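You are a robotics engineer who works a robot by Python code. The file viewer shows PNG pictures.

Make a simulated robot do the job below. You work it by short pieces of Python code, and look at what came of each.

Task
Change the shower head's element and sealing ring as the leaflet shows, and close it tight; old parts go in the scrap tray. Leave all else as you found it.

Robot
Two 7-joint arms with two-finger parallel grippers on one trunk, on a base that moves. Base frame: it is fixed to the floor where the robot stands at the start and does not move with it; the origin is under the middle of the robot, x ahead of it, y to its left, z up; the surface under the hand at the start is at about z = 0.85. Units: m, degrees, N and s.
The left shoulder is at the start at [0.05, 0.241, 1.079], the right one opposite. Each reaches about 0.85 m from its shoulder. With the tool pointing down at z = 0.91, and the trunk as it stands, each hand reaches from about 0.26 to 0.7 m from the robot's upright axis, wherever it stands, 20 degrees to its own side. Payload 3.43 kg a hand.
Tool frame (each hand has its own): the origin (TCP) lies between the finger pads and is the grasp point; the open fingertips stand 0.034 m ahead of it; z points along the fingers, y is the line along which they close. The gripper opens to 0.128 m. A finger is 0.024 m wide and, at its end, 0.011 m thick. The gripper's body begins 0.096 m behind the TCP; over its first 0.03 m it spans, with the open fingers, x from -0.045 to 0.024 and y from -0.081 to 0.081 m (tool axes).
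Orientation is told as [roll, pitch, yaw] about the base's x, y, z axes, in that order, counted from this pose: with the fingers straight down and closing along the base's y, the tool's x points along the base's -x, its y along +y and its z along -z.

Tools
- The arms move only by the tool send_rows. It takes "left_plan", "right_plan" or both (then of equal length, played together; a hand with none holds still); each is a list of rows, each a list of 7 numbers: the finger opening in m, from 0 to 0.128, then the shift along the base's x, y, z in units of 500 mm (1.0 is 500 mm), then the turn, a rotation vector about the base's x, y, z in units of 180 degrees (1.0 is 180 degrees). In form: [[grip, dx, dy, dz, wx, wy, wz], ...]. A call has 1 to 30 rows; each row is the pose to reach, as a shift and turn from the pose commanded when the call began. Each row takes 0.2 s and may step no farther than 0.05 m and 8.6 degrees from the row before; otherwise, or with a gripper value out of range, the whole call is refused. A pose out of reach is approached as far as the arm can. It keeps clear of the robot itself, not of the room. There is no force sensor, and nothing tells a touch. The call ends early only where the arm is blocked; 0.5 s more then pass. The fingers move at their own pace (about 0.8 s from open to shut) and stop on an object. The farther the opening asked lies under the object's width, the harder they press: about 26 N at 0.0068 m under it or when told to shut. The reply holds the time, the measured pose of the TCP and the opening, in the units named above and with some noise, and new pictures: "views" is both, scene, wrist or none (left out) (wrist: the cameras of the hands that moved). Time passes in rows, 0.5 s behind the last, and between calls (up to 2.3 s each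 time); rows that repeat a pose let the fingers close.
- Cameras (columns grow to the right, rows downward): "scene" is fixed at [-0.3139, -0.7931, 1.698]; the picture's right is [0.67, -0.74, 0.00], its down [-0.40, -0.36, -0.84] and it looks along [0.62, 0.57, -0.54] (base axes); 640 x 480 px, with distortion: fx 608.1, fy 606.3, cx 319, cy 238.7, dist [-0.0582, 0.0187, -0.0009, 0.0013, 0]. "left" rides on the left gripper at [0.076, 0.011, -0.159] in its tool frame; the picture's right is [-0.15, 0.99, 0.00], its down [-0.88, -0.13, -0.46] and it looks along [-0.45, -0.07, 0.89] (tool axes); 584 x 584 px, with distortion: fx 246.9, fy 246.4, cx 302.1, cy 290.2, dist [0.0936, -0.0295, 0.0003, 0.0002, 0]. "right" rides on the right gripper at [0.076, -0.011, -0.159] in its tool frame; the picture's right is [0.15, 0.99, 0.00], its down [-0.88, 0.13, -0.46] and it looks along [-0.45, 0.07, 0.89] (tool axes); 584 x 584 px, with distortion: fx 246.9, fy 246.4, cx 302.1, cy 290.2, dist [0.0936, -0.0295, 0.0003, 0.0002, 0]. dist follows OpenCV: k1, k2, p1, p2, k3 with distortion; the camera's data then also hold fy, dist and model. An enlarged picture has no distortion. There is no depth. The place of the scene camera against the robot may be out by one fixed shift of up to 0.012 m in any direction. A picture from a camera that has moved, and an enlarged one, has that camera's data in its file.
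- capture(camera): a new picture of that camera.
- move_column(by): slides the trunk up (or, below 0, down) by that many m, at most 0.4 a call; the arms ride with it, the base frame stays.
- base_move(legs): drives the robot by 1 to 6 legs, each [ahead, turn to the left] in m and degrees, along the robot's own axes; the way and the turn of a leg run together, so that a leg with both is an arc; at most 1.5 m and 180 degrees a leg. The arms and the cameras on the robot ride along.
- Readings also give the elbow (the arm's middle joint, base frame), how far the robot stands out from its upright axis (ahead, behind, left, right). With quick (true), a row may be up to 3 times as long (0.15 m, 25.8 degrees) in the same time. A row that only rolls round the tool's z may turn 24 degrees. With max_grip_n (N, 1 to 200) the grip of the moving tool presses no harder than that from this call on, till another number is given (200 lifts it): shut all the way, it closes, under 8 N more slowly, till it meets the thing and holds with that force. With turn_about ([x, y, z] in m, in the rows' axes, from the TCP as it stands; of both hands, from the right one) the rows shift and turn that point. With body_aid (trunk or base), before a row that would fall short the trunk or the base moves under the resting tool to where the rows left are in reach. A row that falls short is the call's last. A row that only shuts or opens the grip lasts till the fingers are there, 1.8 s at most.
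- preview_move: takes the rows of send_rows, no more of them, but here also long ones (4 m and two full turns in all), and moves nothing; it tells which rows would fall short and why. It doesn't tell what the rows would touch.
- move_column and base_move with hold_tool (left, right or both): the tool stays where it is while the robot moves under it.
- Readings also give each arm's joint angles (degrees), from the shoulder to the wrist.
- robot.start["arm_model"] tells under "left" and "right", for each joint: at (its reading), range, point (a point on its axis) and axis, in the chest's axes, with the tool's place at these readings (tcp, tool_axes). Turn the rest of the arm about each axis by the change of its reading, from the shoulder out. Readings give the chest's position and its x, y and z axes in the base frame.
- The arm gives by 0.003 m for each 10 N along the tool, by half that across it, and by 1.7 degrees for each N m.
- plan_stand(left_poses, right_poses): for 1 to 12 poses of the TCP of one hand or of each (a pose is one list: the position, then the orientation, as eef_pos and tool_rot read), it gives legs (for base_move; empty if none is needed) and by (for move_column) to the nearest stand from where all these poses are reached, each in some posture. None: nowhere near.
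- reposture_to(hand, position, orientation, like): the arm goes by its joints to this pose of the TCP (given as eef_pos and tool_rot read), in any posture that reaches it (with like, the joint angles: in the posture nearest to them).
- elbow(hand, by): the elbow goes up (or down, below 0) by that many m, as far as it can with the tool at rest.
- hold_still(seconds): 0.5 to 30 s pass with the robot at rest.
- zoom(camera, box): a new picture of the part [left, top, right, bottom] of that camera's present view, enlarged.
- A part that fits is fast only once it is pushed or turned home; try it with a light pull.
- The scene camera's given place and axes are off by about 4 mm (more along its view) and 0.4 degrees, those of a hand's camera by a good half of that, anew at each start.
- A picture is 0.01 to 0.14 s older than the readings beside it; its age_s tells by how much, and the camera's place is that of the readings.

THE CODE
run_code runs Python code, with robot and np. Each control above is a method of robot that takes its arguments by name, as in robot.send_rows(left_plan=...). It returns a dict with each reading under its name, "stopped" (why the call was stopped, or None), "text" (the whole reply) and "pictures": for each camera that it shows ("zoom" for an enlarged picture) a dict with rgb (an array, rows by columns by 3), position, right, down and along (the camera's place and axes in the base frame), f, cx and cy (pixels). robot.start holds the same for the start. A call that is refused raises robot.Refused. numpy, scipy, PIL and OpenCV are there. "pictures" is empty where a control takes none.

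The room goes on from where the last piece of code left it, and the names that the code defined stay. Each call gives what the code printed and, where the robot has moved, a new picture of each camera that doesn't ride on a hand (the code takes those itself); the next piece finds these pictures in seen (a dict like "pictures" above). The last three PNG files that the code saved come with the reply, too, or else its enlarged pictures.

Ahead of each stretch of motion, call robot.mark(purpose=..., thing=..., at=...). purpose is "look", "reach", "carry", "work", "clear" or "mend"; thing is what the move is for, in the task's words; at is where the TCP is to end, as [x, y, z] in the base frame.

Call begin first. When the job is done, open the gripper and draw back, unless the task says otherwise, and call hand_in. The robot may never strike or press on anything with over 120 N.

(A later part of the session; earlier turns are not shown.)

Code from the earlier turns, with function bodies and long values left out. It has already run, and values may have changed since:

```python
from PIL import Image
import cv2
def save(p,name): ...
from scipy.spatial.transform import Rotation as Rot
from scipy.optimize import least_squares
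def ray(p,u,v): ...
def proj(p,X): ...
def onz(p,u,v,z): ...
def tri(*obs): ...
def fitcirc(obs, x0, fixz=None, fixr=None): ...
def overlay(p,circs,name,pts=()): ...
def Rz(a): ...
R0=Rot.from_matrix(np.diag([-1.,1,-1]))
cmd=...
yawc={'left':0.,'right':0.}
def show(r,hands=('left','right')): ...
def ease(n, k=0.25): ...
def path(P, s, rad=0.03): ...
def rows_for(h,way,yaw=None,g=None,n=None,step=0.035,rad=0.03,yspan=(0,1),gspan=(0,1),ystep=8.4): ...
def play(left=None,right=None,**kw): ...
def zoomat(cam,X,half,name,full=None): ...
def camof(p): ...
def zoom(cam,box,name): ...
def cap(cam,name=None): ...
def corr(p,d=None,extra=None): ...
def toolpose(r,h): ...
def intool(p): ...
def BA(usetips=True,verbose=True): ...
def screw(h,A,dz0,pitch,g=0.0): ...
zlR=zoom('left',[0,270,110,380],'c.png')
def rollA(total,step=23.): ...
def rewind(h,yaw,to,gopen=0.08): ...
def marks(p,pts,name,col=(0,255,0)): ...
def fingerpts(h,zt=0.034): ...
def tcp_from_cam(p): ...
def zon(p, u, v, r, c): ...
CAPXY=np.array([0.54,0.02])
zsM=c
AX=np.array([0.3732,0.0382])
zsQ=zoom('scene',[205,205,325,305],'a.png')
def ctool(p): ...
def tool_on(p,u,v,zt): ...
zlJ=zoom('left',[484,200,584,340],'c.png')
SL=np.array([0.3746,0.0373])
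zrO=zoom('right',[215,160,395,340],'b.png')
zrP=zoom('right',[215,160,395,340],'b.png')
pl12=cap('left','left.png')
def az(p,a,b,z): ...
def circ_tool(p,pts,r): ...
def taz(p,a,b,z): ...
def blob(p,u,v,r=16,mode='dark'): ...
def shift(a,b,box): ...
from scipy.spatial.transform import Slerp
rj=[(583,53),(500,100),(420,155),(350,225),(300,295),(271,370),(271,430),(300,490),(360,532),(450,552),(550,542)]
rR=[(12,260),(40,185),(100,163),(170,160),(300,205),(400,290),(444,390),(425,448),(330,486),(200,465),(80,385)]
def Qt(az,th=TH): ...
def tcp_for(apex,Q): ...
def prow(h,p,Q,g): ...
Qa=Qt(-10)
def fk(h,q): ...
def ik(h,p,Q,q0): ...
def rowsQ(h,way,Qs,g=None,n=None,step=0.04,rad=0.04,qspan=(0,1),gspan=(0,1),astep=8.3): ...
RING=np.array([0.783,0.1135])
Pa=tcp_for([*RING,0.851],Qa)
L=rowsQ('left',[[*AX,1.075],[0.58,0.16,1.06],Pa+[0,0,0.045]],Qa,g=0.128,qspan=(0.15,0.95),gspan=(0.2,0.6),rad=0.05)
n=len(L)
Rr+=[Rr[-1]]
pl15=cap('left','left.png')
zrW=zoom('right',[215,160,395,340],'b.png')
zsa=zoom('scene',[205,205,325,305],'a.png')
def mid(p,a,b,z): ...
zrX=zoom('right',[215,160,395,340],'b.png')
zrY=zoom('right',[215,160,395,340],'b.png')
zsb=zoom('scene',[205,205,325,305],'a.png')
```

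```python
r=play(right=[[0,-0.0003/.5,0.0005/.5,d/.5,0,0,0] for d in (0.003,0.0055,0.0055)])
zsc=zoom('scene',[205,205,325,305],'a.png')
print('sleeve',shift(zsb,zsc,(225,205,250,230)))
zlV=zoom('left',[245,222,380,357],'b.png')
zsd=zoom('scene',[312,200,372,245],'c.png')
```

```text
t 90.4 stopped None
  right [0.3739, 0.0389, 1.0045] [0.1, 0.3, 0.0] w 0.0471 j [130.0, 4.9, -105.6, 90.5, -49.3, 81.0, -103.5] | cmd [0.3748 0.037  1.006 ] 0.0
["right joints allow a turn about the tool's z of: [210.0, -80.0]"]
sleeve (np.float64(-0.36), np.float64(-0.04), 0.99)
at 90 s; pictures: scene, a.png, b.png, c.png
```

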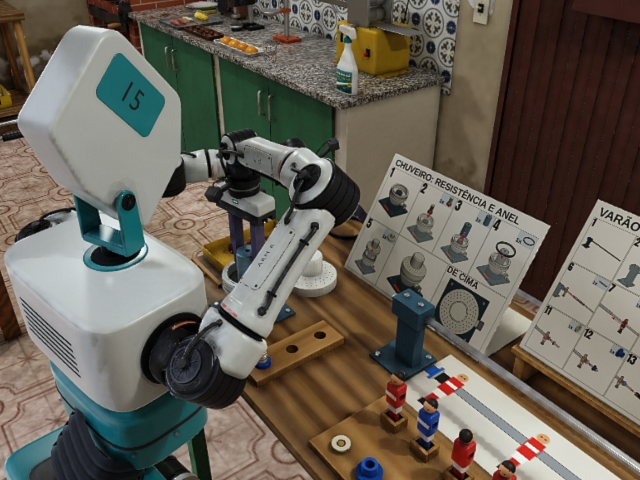

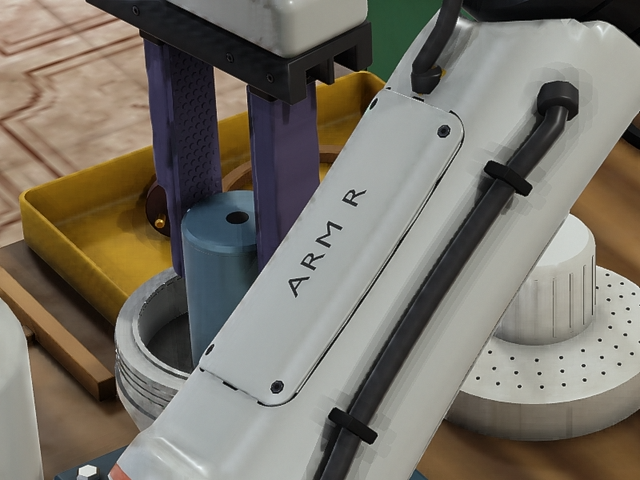

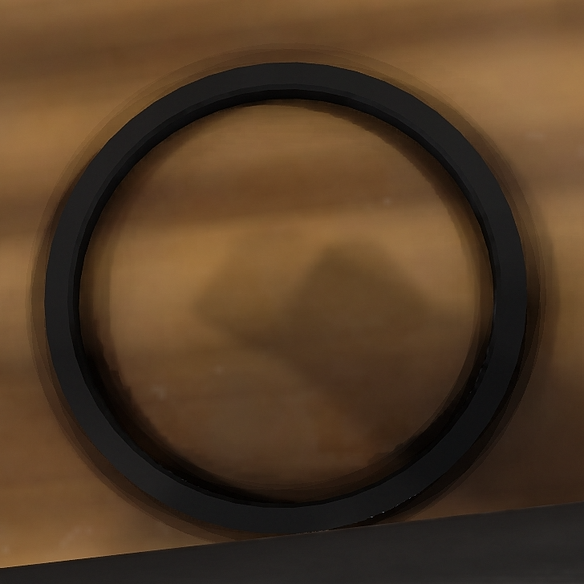

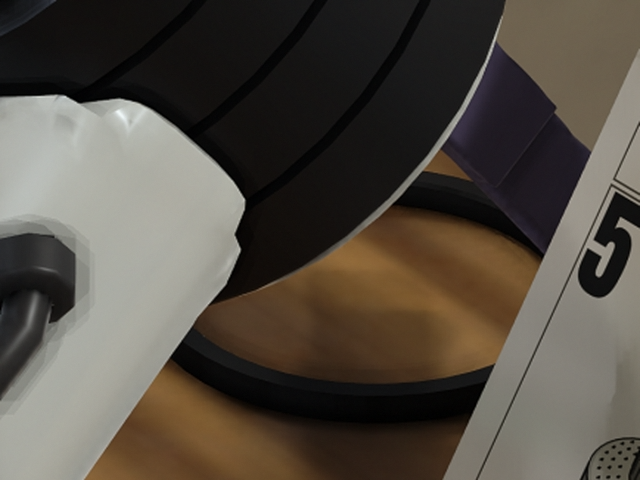

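```python
def outer_edge(p,c,r0,r1,angs,thr=None):
    g=cv2.GaussianBlur(p['rgb'][...,0].astype(np.float32),(0,0),1.0); pts=[]
    for a in np.radians(angs):
        rr=np.arange(r0,r1,0.25); u=c[0]+rr*np.cos(a); v=c[1]+rr*np.sin(a)
        s=cv2.remap(g,u[None].astype(np.float32),v[None].astype(np.float32),cv2.INTER_LINEAR)[0]
        k=np.argmax(np.gradient(s)); pts.append((u[k],v[k]))
    return pts
ep=outer_edge(zlV,(286,298),225,255,np.arange(135,375,10))
print(fitcirc([(corr(zlV),ep)],[.78,.11,.857,.056],fixz=.858),fitcirc([(corr(zlV),ep)],[.78,.11,.857,.056],fixr=.057))
print(tcp_from_cam(pl15))
c=fitcirc([(corr(zlV),ep)],[.78,.11,.857,.056],fixz=.858)[0]
overlay(corr(zlV),[c],'a.png')
print(fitcirc([(corr(zlV),ep),(corr(zlJ),rj),(corr(zlR),rR)],[.78,.11,.857,.056]))
```

```text
(array([0.7842, 0.1133, 0.858 , 0.0577]), 0.00075) (array([0.7835, 0.1133, 0.861 , 0.057 ]), 0.00074)
(array([0.7717, 0.1153, 0.9311]), array([  0.0621,  39.9129, 170.3196]))
(array([0.7836, 0.1137, 0.8588, 0.0571]), 0.00139)
at 90 s; pictures: a.png
```

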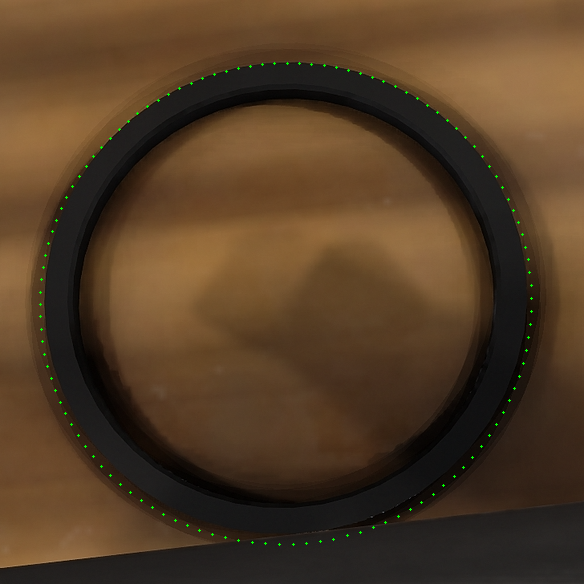

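```python
b=np.clip(zlV['rgb'].astype(float)*3.5,0,255).astype(np.uint8); Image.fromarray(b).save('b.png')
im=zlV['rgb'].astype(np.float32); chroma=cv2.GaussianBlur(im[...,0]-im[...,2],(0,0),1.2)
def edge_thr(g,c,r0,r1,angs,thr):
    pts=[]
    for a in np.radians(angs):
        rr=np.arange(r0,r1,0.25); u=c[0]+rr*np.cos(a); v=c[1]+rr*np.sin(a)
        s=cv2.remap(g,u[None].astype(np.float32),v[None].astype(np.float32),cv2.INTER_LINEAR)[0]
        k=np.argmax(s>thr); pts.append((u[k],v[k]))
    return pts
ep=edge_thr(chroma,(286,298),226,255,np.r_[np.arange(110,400,8)],10)
f1=fitcirc([(corr(zlV),ep)],[.78,.11,.857,.056],fixz=.858); print(f1,fitcirc([(corr(zlV),ep)],[.78,.11,.857,.056],fixr=.0568))
overlay(corr(zlV),[f1[0]],'a.png')
```

```text
(array([0.7847, 0.1127, 0.858 , 0.0567]), 0.00044) (array([0.7848, 0.1127, 0.8578, 0.0568]), 0.00044)
at 90 s; pictures: b.png, a.png
```

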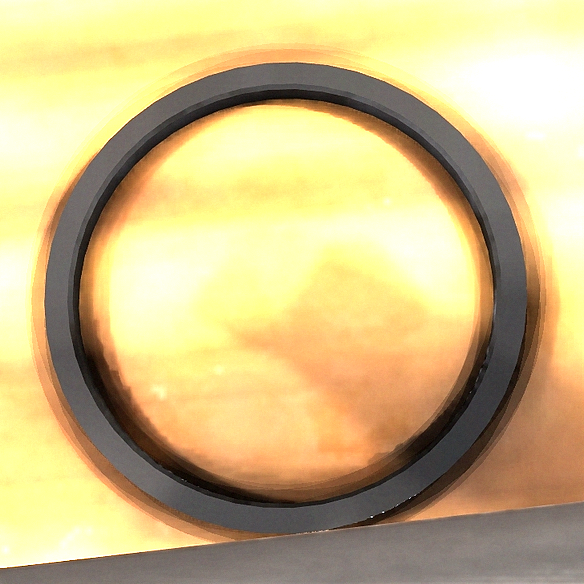

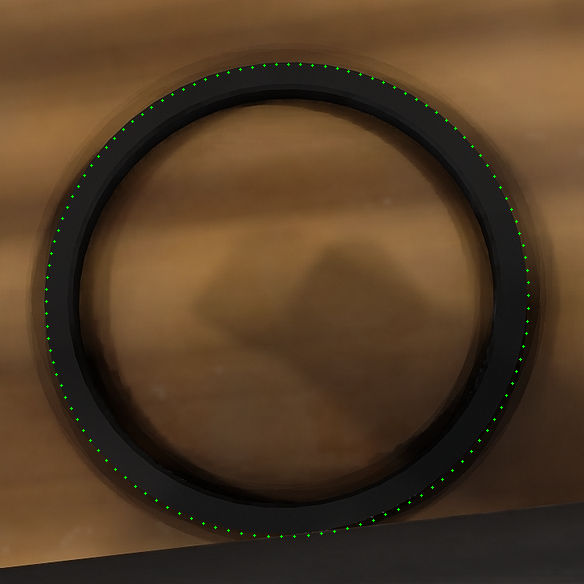

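```python
robot.mark(purpose='clear',thing="sleeve over the element",at=[0.34,-0.27,1.12])
r=play(right=[[0.075,0,0,0,0,0,0]])
Pg=Pa+[0.0,-0.0003,-0.0004]
robot.mark(purpose='reach',thing="new sealing ring",at=list(Pg))
L=rowsQ('left',[Pg],Qa,n=9)
Rr=rows_for('right',[[*SL,1.085],[0.34,-0.27,1.11]],n=13,rad=0.04)
r=play(L,Rr)
pl16=cap('left','left.png'); pr16=cap('right')
zlW=zoom('left',[205,165,405,365],'b.png')
zse=zoom('scene',[312,200,372,245],'c.png')
```

```text
t 91.2 stopped None
  right [0.3749, 0.0371, 1.0052] [0.1, 0.3, 0.0] w 0.0751 j [130.0, 4.9, -105.5, 90.2, -49.4, 81.2, -103.7] | cmd [0.3748 0.037  1.006 ] 0.0
["right joints allow a turn about the tool's z of: [210.0, -80.0]"]
t 94.2 stopped None
  left [0.7707, 0.1144, 0.8849] [0.0, 39.9, 170.2] w 0.1279 j [92.5, 11.2, -100.3, 43.8, 79.9, -48.9, -149.9] | cmd [0.7702 0.1155 0.884 ] -186.0
  right [0.3405, -0.2697, 1.1111] [0.1, -0.2, 0.1] w 0.0751 j [145.0, 55.5, -105.5, 106.9, -51.4, 109.7, -126.0] | cmd [ 0.34 -0.27  1.11] 0.0
["left joints allow a turn about the tool's z of: [20.0, -330.0]", "right joints allow a turn about the tool's z of: [310.0, -50.0]"]
at 94 s; pictures: scene, left.png, b.png, c.png
```

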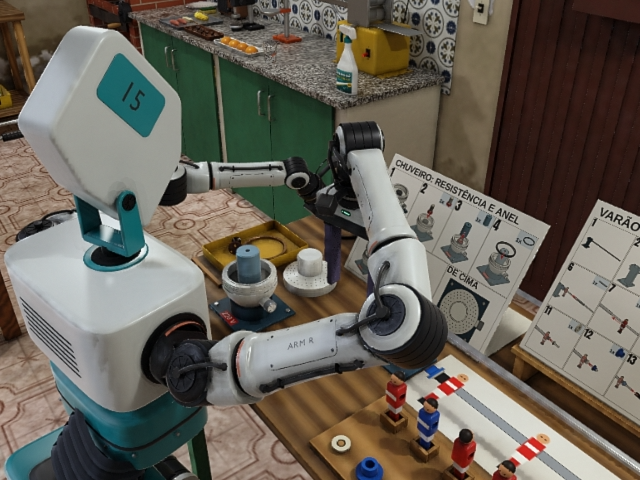

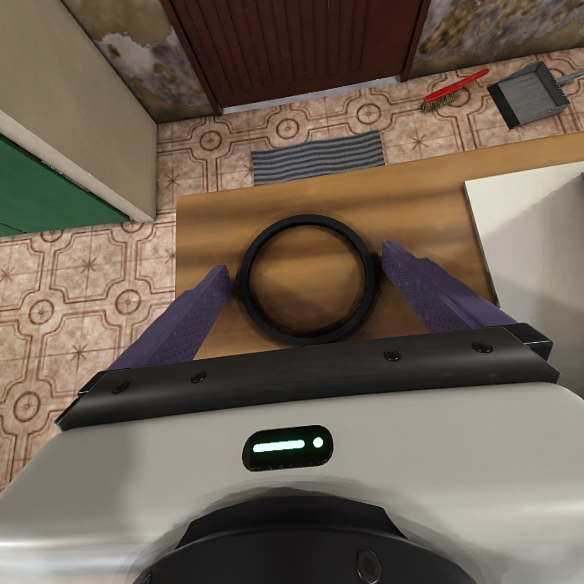

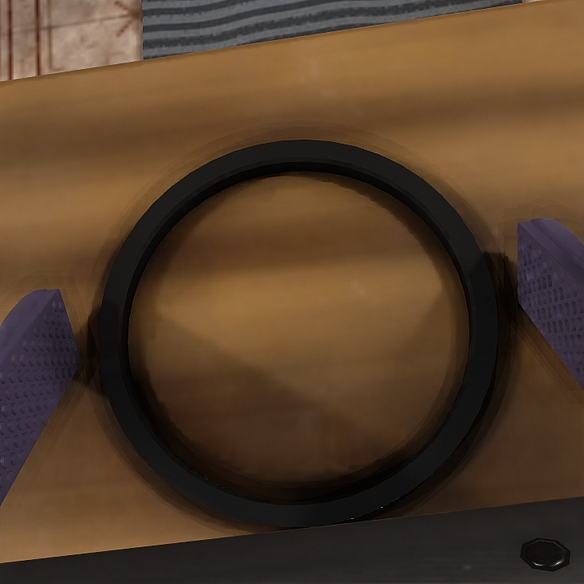

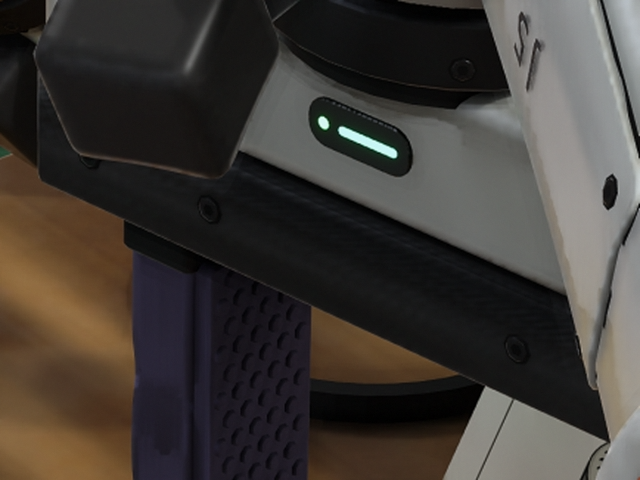

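```python
def ringfit(p,c,r0,r1,angs,thr=10,rr=.0568,z0=.858):
    im=p['rgb'].astype(np.float32); ch=cv2.GaussianBlur(im[...,0]-im[...,2],(0,0),1.2)
    ep=edge_thr(ch,c,r0,r1,angs,thr); return ep,fitcirc([(corr(p),ep)],[*corr(p)['position'][:2],z0,.056],fixr=rr)
ep,f=ringfit(zlW,(299,334),182,215,np.r_[110:165:8,200:330:8,10:50:8]); print(f)
P_,e_=tcp_from_cam(pl16); apex=P_+(Rot.from_euler('xyz',e_,degrees=True)*R0).apply([-0.0115,0,0.034]); print('apex',apex)
```

```text
(array([0.6697, 0.1103, 1.0567, 0.0568]), 0.0)
apex [0.7844 0.1128 0.8513]
at 94 s; pictures: none, as the robot has not moved
```

```python
f=fitcirc([(corr(zlW),ep)],[.784,.113,.858,.056],fixr=.0568); print(f)
if f[0][2]-apex[2]>0.005 and np.linalg.norm(f[0][:2]-apex[:2])<0.003:
    r=play([[0,0,0,0,0,0,0]])
    zlX=zoom('left',[205,165,405,365],'b.png')
```

```text
(array([0.7844, 0.1125, 0.8582, 0.0568]), 0.0006)
t 95.4 stopped None
  left [0.7708, 0.1146, 0.885] [0.0, 39.9, 170.2] w 0.1124 j [92.4, 11.2, -100.2, 43.8, 79.9, -48.9, -150.0] | cmd [0.7702 0.1155 0.884 ] -186.0
["left joints allow a turn about the tool's z of: [20.0, -330.0]"]
at 95 s; pictures: scene, b.png
```

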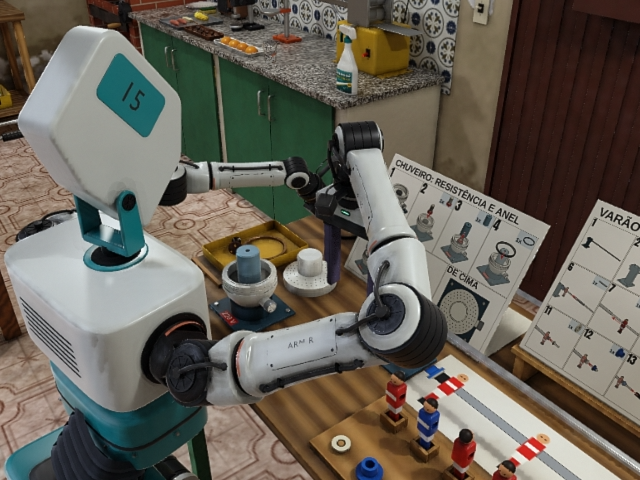

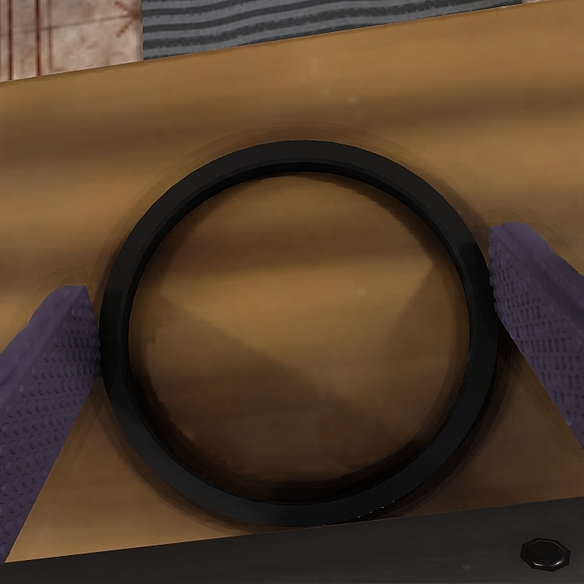

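```python
Qb=Qt(-55); Pb=tcp_for([*AX,0.9537],Qb)
robot.mark(purpose='carry',thing="new sealing ring",at=list(Pb))
r=play([[0,-d*0.2/.5,0,d/.5,0,0,0] for d in (0.002,0.007,0.016,0.028,0.04)])
zlY=zoom('left',[205,165,405,365],'b.png')
print(shift(zlX,zlY,(220,130,380,185)),shift(zlX,zlY,(220,490,380,530)))
```

```text
t 96.9 stopped None
  left [0.7613, 0.1137, 0.9236] [0.0, 39.9, 170.2] w 0.1124 j [96.9, 13.2, -101.0, 48.4, 81.4, -52.1, -148.1] | cmd [0.7622 0.1155 0.924 ] -186.0
["left joints allow a turn about the tool's z of: [20.0, -320.0]"]
(np.float64(1.17), np.float64(-0.82), 0.87) (np.int64(-14), np.int64(9), 0.5003321170806885)
at 97 s; pictures: scene, b.png
```

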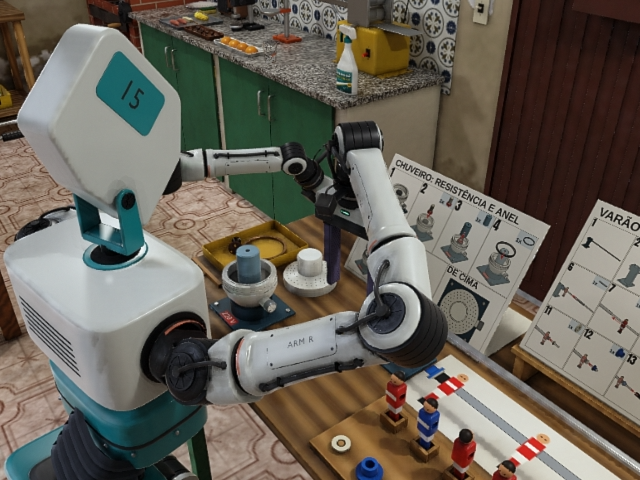

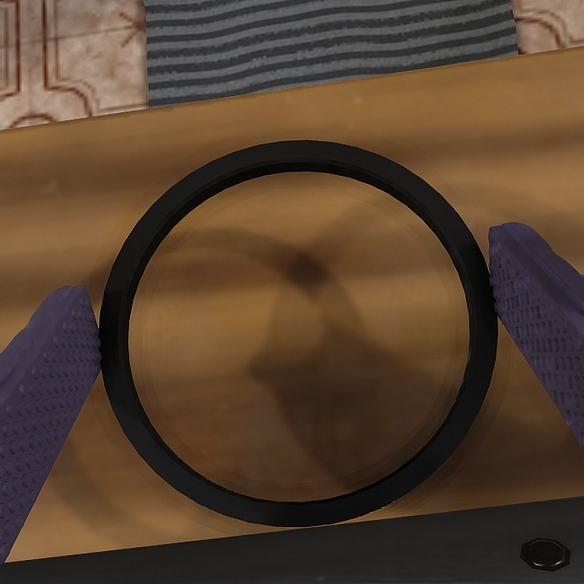

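```python
ap0=cmd['left']['p']+(Qa*R0).apply([-0.0115,0,0.034])
n=22; s=ease(n); pts,Ltot=path([ap0,[0.66,0.125,1.03],[*AX,1.04],[*AX,0.972]],s,0.03); print(Ltot)
t=np.clip((np.arange(n)+1-2)/(n-7),0,1); azs=-10-45*(3*t*t-2*t**3)
L=[prow('left',tcp_for(p,Qt(a)),Qt(a),0.0) for p,a in zip(pts,azs)]; L+=[L[-1]]
print(np.linalg.norm(np.diff(np.array(L)[:,1:4],axis=0),axis=1).max()*.5)
pv=robot.preview_move(left_plan=[list(map(float,q)) for q in L])['text']; print(pv)
if 'every row' in pv:
    r=play(L)
    pl17=cap('left','left.png'); pr17=cap('right')
    zlZ=zoom('left',[205,165,405,365],'b.png')
    zsf=zoom('scene',[212,240,288,300],'a.png')
    zrZ=zoomat('right',[*AX,.96],55,'c.png',corr(pr17))
```

```text
0.5330926688547017
0.02946609771383072
every row is in reach
t 101.8 stopped None
  left [0.3653, 0.0487, 1.0046] [0.1, 40.0, 125.2] w 0.1124 j [114.3, 51.2, -89.4, 137.0, 91.7, -58.7, -142.4] | cmd [0.3657 0.0489 1.0054] -231.0
["left joints allow a turn about the tool's z of: [30.0, -310.0]"]
at 102 s; pictures: scene, b.png, a.png, c.png
```

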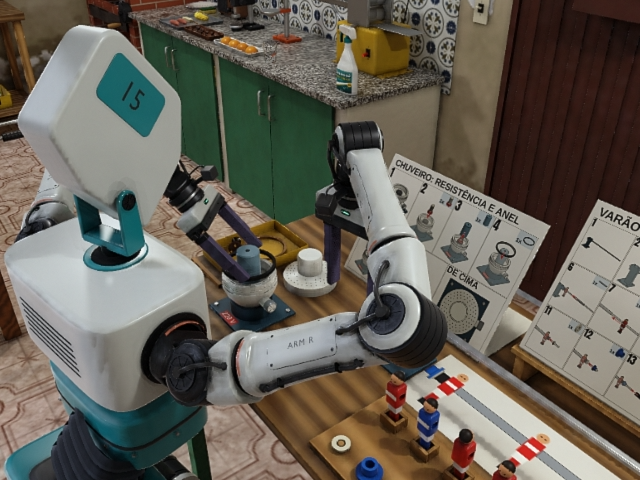

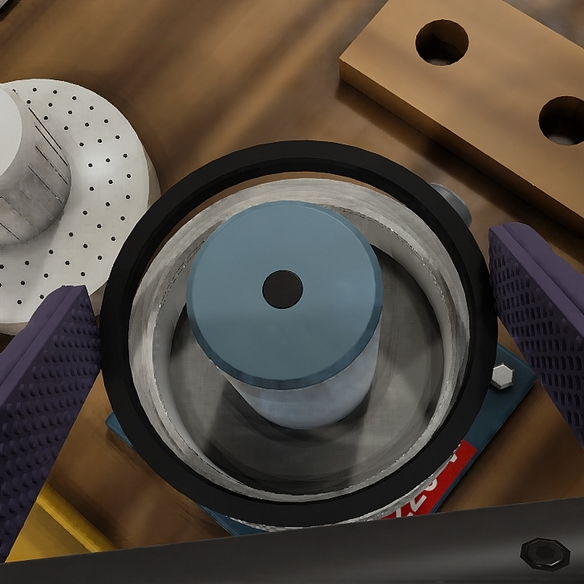

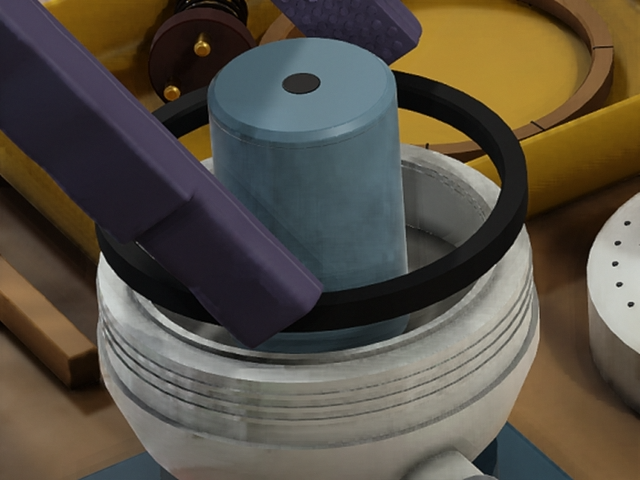

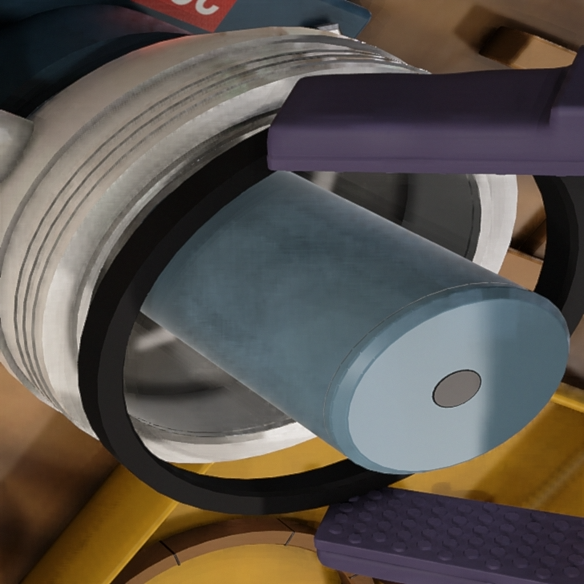

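```python
q=corr(zlZ)
rt=[(100,335),(112,268),(150,205),(220,158),(305,140),(385,159),(450,205),(487,268),(498,330),(480,410),(440,468),(380,510),(290,527),(200,503),(130,440)]
fr=fitcirc([(q,rt)],[.373,.038,.979,.056],fixr=.0568); print('ring',fr)
print('sleeve top',onz(q,283,289,1.0071), tri((q,283,289),(corr(zsf),301,82)), onz(corr(zsf),301,82,1.0071), onz(corr(zrZ),457,388,1.0071))
lipin=[(170,215),(166,225)]
print(tcp_from_cam(pl17))
S=corr(zsf)
rs=[(165,108),(205,85),(400,70),(460,87),(505,120),(527,170),(97,215)]
print('ring scene',fitcirc([(S,rs[:6])],[.373,.038,.979,.056],fixr=.0568,fixz=fr[0][2]))
overlay(S,[(*AX,0.9527,0.0575),(*AX,0.956,0.0495),(*AX,0.979,.0568),(*AX,0.971,.0568)],'a.png')
overlay(q,[(*AX,0.9527,0.0575),(*AX,0.956,0.0495),(*AX,0.956,0.046),(*AX,0.979,.0568),(*AX,1.0071,.0225)],'b.png')
overlay(corr(zrZ),[(*AX,0.9527,0.0575),(*AX,0.956,0.0495),(*AX,0.979,.0568),(*AX,0.971,.0568),(*AX,1.0071,.0225)],'c.png')
```

```text
ring (array([0.3733, 0.0382, 0.9783, 0.0568]), 0.00027)
sleeve top [0.3734 0.0378 1.0071] (array([0.3731, 0.0381, 1.0081]), [0.0001, 0.0001]) [0.3741 0.0393 1.0071] [0.3738 0.0384 1.0071]
(array([0.365 , 0.0497, 1.0061]), array([  0.228 ,  40.0325, 125.3163]))
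ring scene (array([0.373 , 0.0358, 0.9783, 0.0568]), 0.00058)
at 102 s; pictures: a.png, b.png, c.png
```

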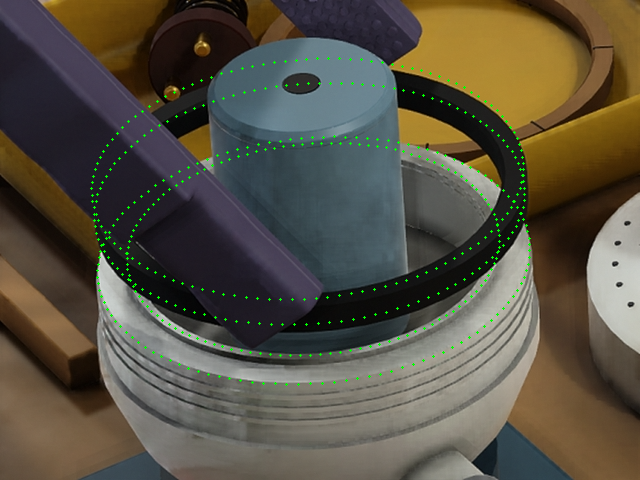

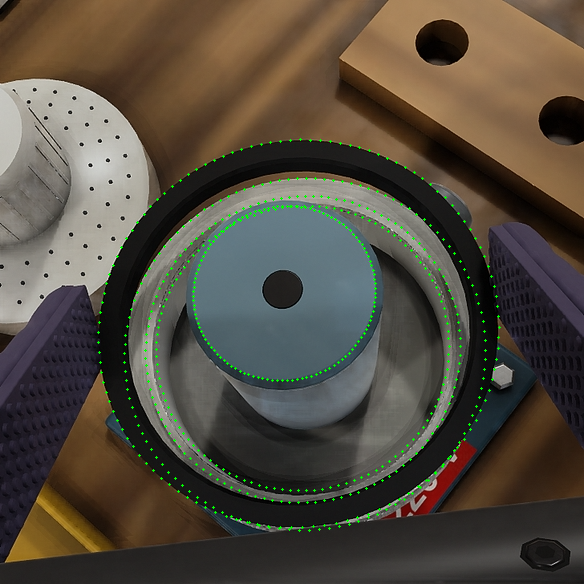

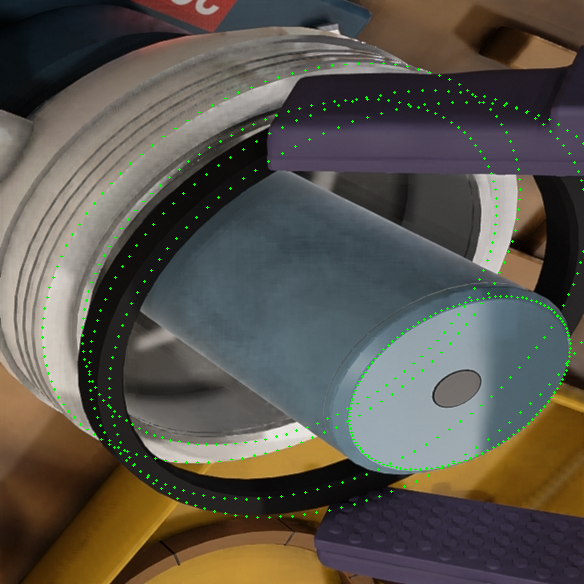

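```python
r=play([[0,0,0,-d/.5,0,0,0] for d in (0.003,0.007,0.011,0.014,0.016,0.018,0.0195,0.0205)])
zla=zoom('left',[205,165,405,365],'b.png')
zsg=zoom('scene',[218,255,282,303],'a.png')
zra=zoomat('right',[*AX,.96],55,'c.png',corr(pr17))
```

```text
t 103.8 stopped None
  left [0.3655, 0.0491, 0.9894] [-0.3, 40.4, 125.0] w 0.1124 j [113.5, 51.8, -92.0, 138.4, 87.9, -56.5, -141.2] | cmd [0.3657 0.0489 0.9849] -231.0
["left joints allow a turn about the tool's z of: [30.0, -310.0]"]
at 104 s; pictures: scene, b.png, a.png, c.png
```

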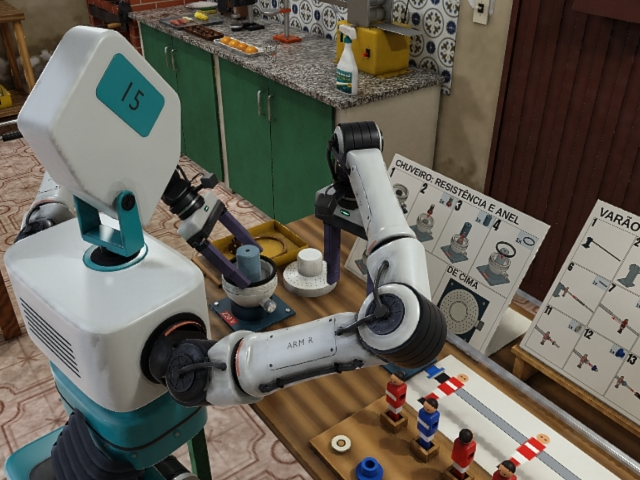

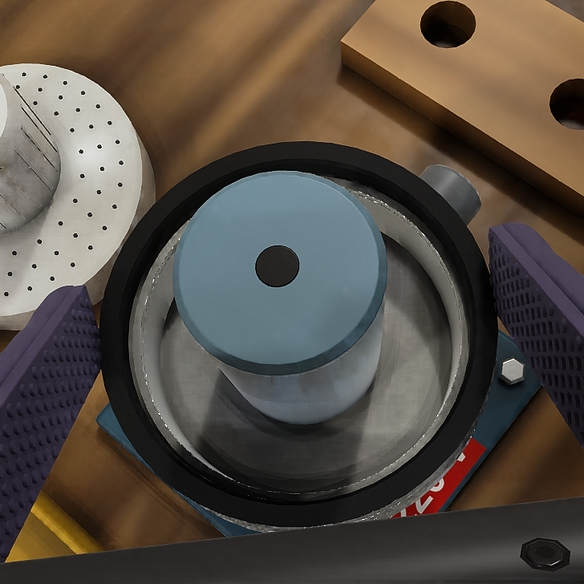

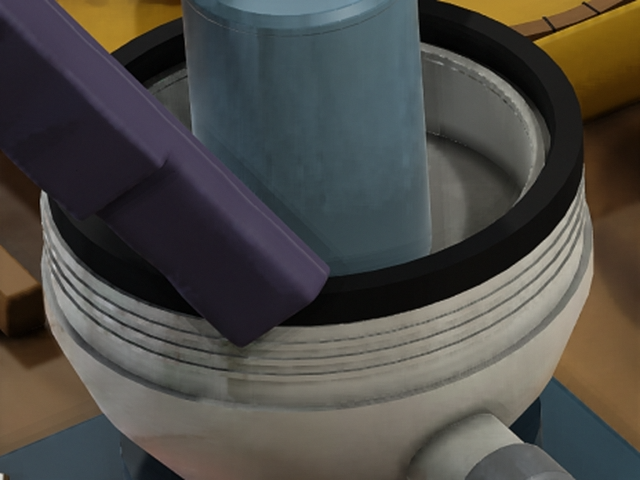

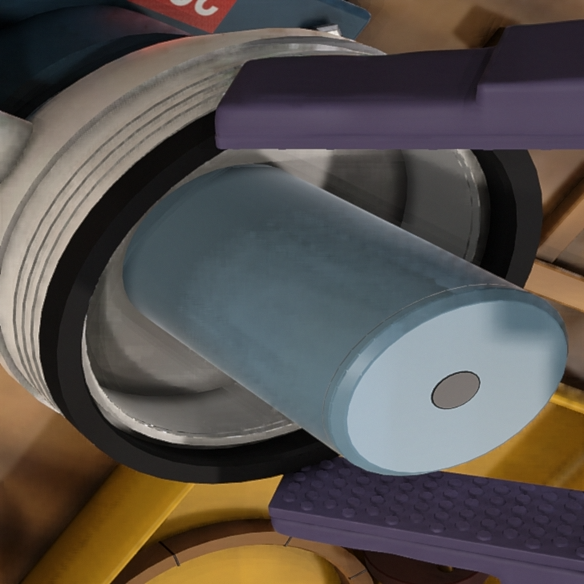

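```python
A=zsM['rgb'].astype(np.float32); m=((A[...,0]>A[...,2]*1.5)&(A[...,0]>A[...,1]*1.33)).astype(np.uint8)
m=cv2.morphologyEx(m,cv2.MORPH_CLOSE,np.ones((7,7),np.uint8))
cs_,_=cv2.findContours(m,cv2.RETR_LIST,cv2.CHAIN_APPROX_NONE)
im=np.clip(zsg['rgb'].astype(float)*1.6,0,255).astype(np.uint8); cv2.drawContours(im,[c for c in cs_ if len(c)>200],-1,(0,255,0),1); Image.fromarray(im).save('a.png')
overlay(corr(zra),[(*AX,0.9527,0.057),(*AX,0.9607,.057),(*AX,1.0071,.0225)],'c.png')
overlay(corr(zla),[(*AX,0.9607,0.0568),(*AX,0.956,0.046),(*AX,1.0071,.0225)],'b.png')
print(tcp_from_cam(cap('left')))
```

```text
(array([0.3663, 0.0494, 0.9897]), array([  0.0333,  40.5825, 125.2496]))
at 104 s; pictures: a.png, c.png, b.png
```

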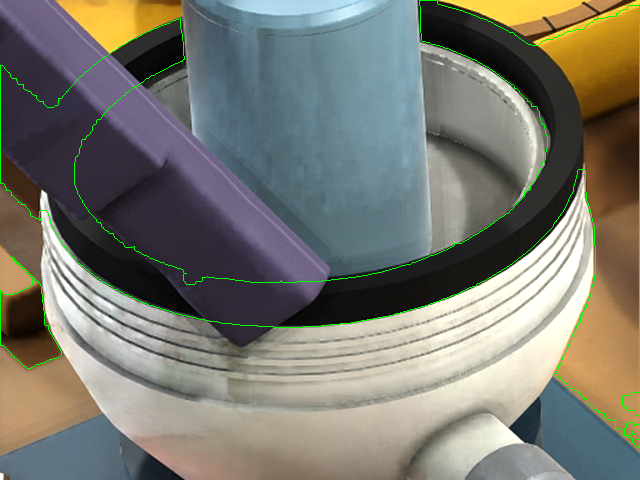

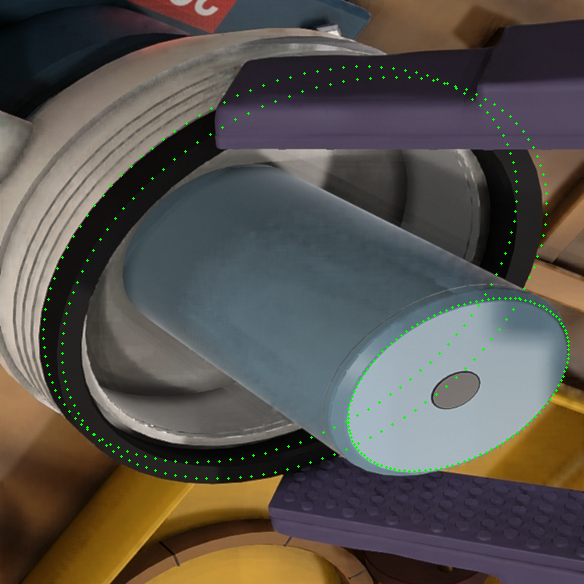

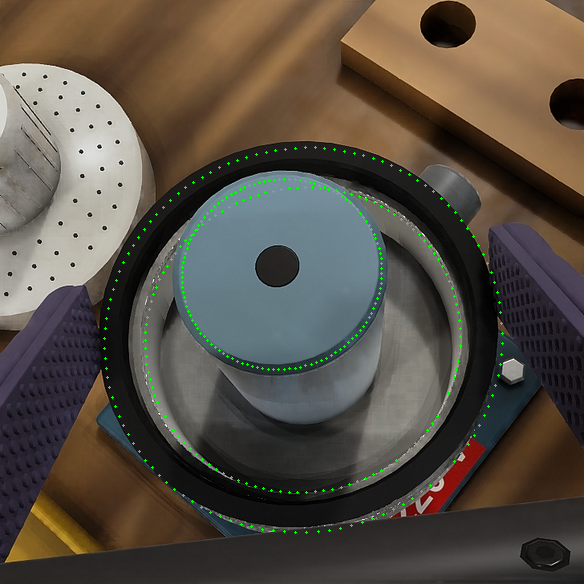

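```python
print('knob',onz(corr(pl12),459,201,0.9264),onz(corr(zsa),539,237,0.9264))
robot.mark(purpose='clear',thing="new sealing ring",at=list(cmd['left']['p']+[0,0,0.08]))
r=play([[0,0,0,0.003/.5,0,0,0],[0.128,0,0,0.003/.5,0,0,0]])
zsh=zoom('scene',[218,255,282,303],'a.png')
def unwrap(rows):
    prev=np.zeros(3); out=[]
    for q in rows:
        w=np.array(q[4:]); m=np.linalg.norm(w)
        if m>1e-6:
            alt=w/m*(m-2)
            if np.linalg.norm(alt-prev)<np.linalg.norm(w-prev): w=alt
        prev=w; out.append([float(x) for x in (*q[:4],*w)])
    return out
p0=cmd['left']['p'].copy()
L=[prow('left',p0+[0,0,d],Qb,0.128) for d in (0.005,0.02,0.045)]
n=25; s=ease(n); pts,_=path([p0+[0,0,.045],p0+[0,0,0.085],[*CAPXY,1.07],[*CAPXY,0.985]],s,0.04)
t=(np.arange(n)+1)/n
for p,ti in zip(pts,t):
    th=40*(1-min(1,ti/0.75)); a=-55+195*ti
    L.append(prow('left',p,Qt(a,th),0.128-0.045*np.clip((ti-0.4)/0.4,0,1)))
L=unwrap(L); Rq=Rot.from_rotvec(np.array(L)[:,4:]*np.pi); print(np.degrees((Rq[1:]*Rq[:-1].inv()).magnitude()).max())
print(robot.preview_move(left_plan=L)['text'])
# clearance of the finger tips to the sleeve along the way
mn=9
for q in L:
    p=p0+np.array(q[1:4])*.5; Rt=Rot.from_rotvec(np.array(q[4:])*np.pi)*cmd['left']['Q']*R0
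    for sx in(-1,1):
        for sy in(-1,1):
            X=p+Rt.apply([sx*.012,sy*q[0]/2,.034]); mn=min(mn,np.hypot(max(0,np.linalg.norm(X[:2]-AX)-.024),max(0,X[2]-1.008)))
print(mn)
```

```text
knob [0.538  0.0238 0.9264] [0.5402 0.0151 0.9264]
t 104.7 stopped None
  left [0.3655, 0.049, 0.9872] [0.0, 40.0, 125.0] w 0.1279 j [113.5, 51.5, -92.1, 138.3, 88.0, -56.8, -141.2] | cmd [0.3657 0.0489 0.9879] -231.0
["left joints allow a turn about the tool's z of: [30.0, -310.0]"]
8.08604229483505
every row is in reach
0.035363017440311874
at 105 s; pictures: scene, a.png
```

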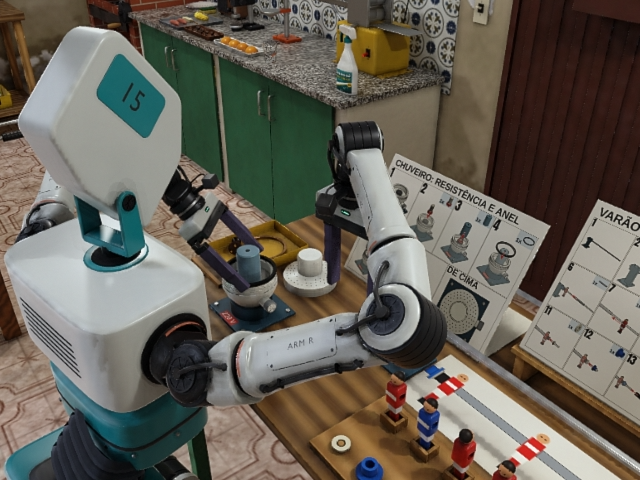

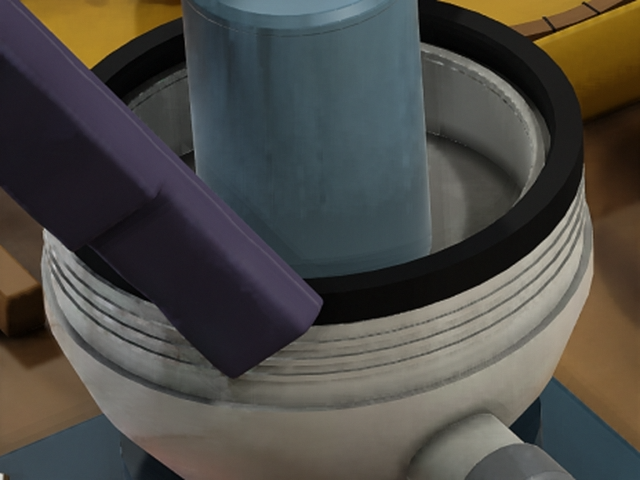

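```python
robot.mark(purpose='reach',thing="shower head's cap",at=[*CAPXY,0.9225])
r=play(L); yawc['left']=-40.; print(cmd['left']['Q'].as_euler('xyz',degrees=True))
pl18=cap('left','left.png')
zlb=zoom('left',[235,170,375,310],'b.png')
zsi=zoom('scene',[218,255,282,303],'a.png')
```

```text
t 110.7 stopped None
  left [0.5411, 0.0196, 0.984] [-0.2, 0.1, -39.7] w 0.0829 j [119.1, 1.1, -116.5, 56.3, 128.3, -87.5, 7.6] | cmd [0.54  0.02  0.985] -48.8
["left joints allow a turn about the tool's z of: [180.0, -170.0]"]
[  0.  -0. -40.]
at 111 s; pictures: scene, left.png, b.png, a.png
```

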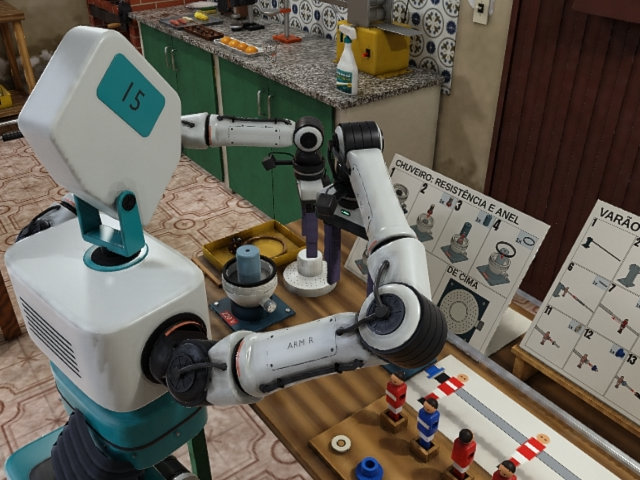

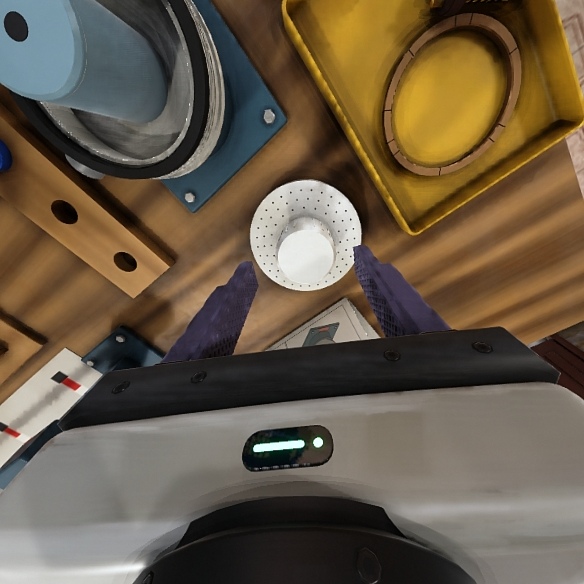

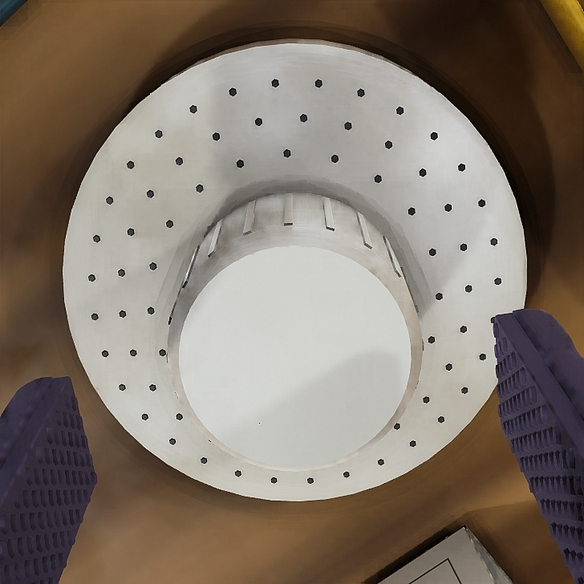

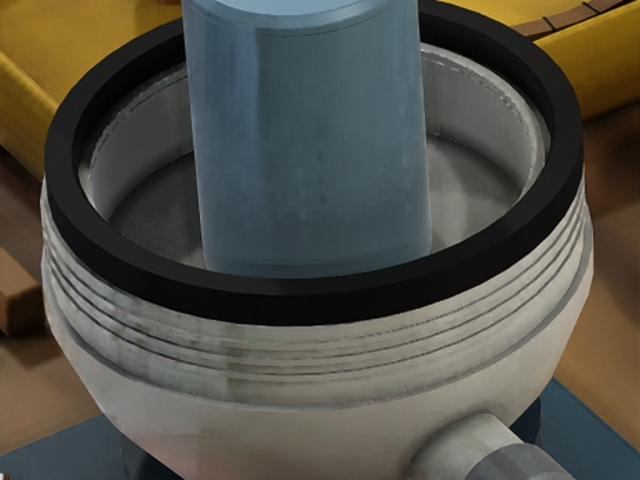

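```python
zlc=zoom('left',[40,0,250,210],'a.png')
kk=[(179,358),(200,290),(250,252),(295,246),(350,258),(395,300),(411,355),(390,420),(340,462),(295,470),(235,452),(192,405)]
s_=least_squares(lambda x:[np.hypot(*(tool_on(zlb,u,v,x[2])[:2]-x[:2]))-0.0261 for u,v in kk],[0,0,0.058]); print('knob in tool',s_.x)
ck=[(63,270),(85,175),(150,92),(230,53),(300,43),(400,68),(480,135),(526,250),(480,415),(400,478),(300,501),(200,482),(110,410)]
s2=least_squares(lambda x:[np.hypot(*(tool_on(zlb,u,v,x[2])[:2]-x[:2]))-0.0625 for u,v in ck],[0,0,0.11]); print('cap in tool',s2.x)
for zt in (0.0586,): print(least_squares(lambda x:[np.hypot(*(tool_on(zlb,u,v,zt)[:2]-x[:2]))-x[2] for u,v in kk],[0,0,0.026]).x)
print(tcp_from_cam(pl18))
zrb=zoomat('right',[*AX,.96],55,'c.png',corr(pr17))
```

```text
knob in tool [-0.0014  0.0011  0.0599]
cap in tool [-0.0019  0.0014  0.1142]
[-0.001   0.0012  0.0259]
(array([0.5399, 0.021 , 0.9841]), array([ -0.1418,   0.2778, -39.6227]))
at 111 s; pictures: a.png, c.png
```

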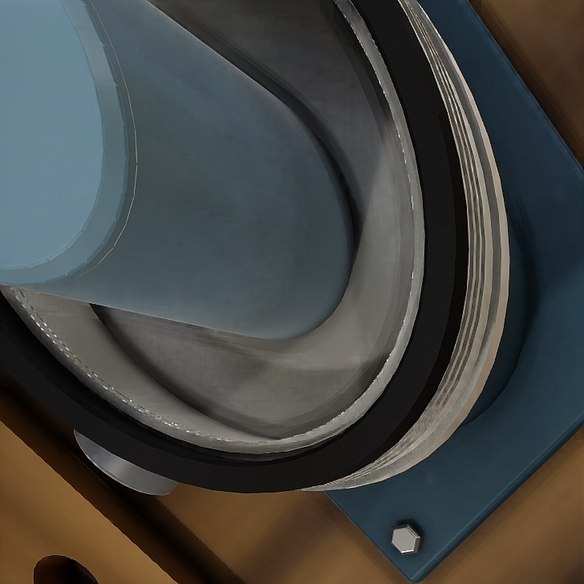

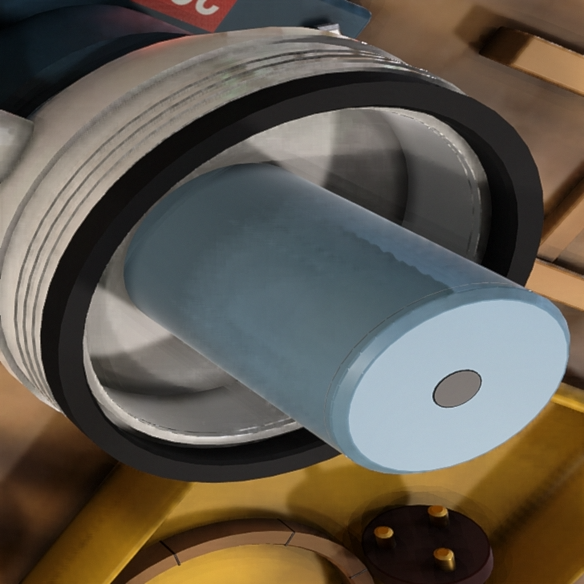

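```python
CP=np.array([0.5415,0.0201])
L=rows_for('left',[[*CP,0.9225]],g=0.078,n=7); e=L[-1]; L+=[e,[0.0]+e[1:]]
r=play(L)
zld=zoom('left',[225,175,385,335],'b.png')
```

```text
t 113.5 stopped None
  left [0.5421, 0.0193, 0.9224] [-0.1, 0.0, -39.8] w 0.0572 j [114.4, 2.3, -118.9, 61.3, 125.4, -79.9, 9.8] | cmd [0.5415 0.0201 0.9225] -40.0
["left joints allow a turn about the tool's z of: [180.0, -170.0]"]
at 114 s; pictures: scene, b.png
```

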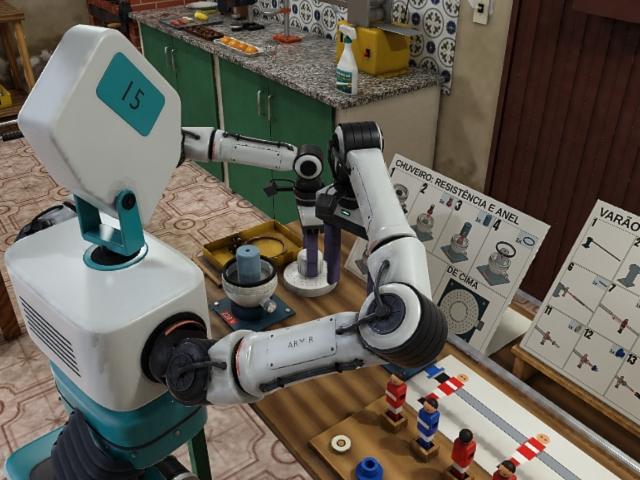

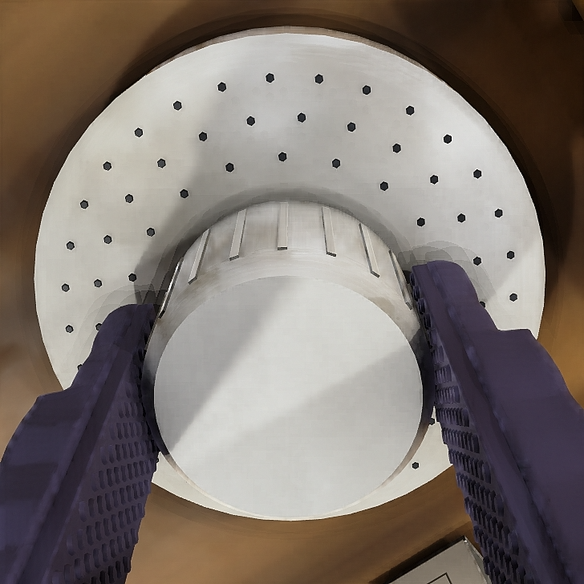

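```python
robot.mark(purpose='carry',thing="shower head's cap",at=[*AX,1.023])
L=rows_for('left',[[*CP,1.108],[*AX,1.108],[*AX,1.046]],yaw=50,step=0.032,rad=0.035,yspan=(0.1,0.85)); L+=[L[-1]]
r=play(L)
zle=zoom('left',[225,175,385,335],'b.png')
zsj=zoom('scene',[200,215,310,320],'a.png')
zrc=zoomat('right',[*AX,.97],65,'c.png',corr(pr17))
```

```text
t 116.9 stopped None
  left [0.373, 0.0366, 1.0449] [0.1, 0.1, 49.9] w 0.0572 j [142.0, 15.6, -114.1, 97.7, 139.1, -80.9, 116.6] | cmd [0.3732 0.0382 1.046 ] 50.0
["left joints allow a turn about the tool's z of: [310.0, -70.0]"]
at 117 s; pictures: scene, b.png, a.png, c.png
```

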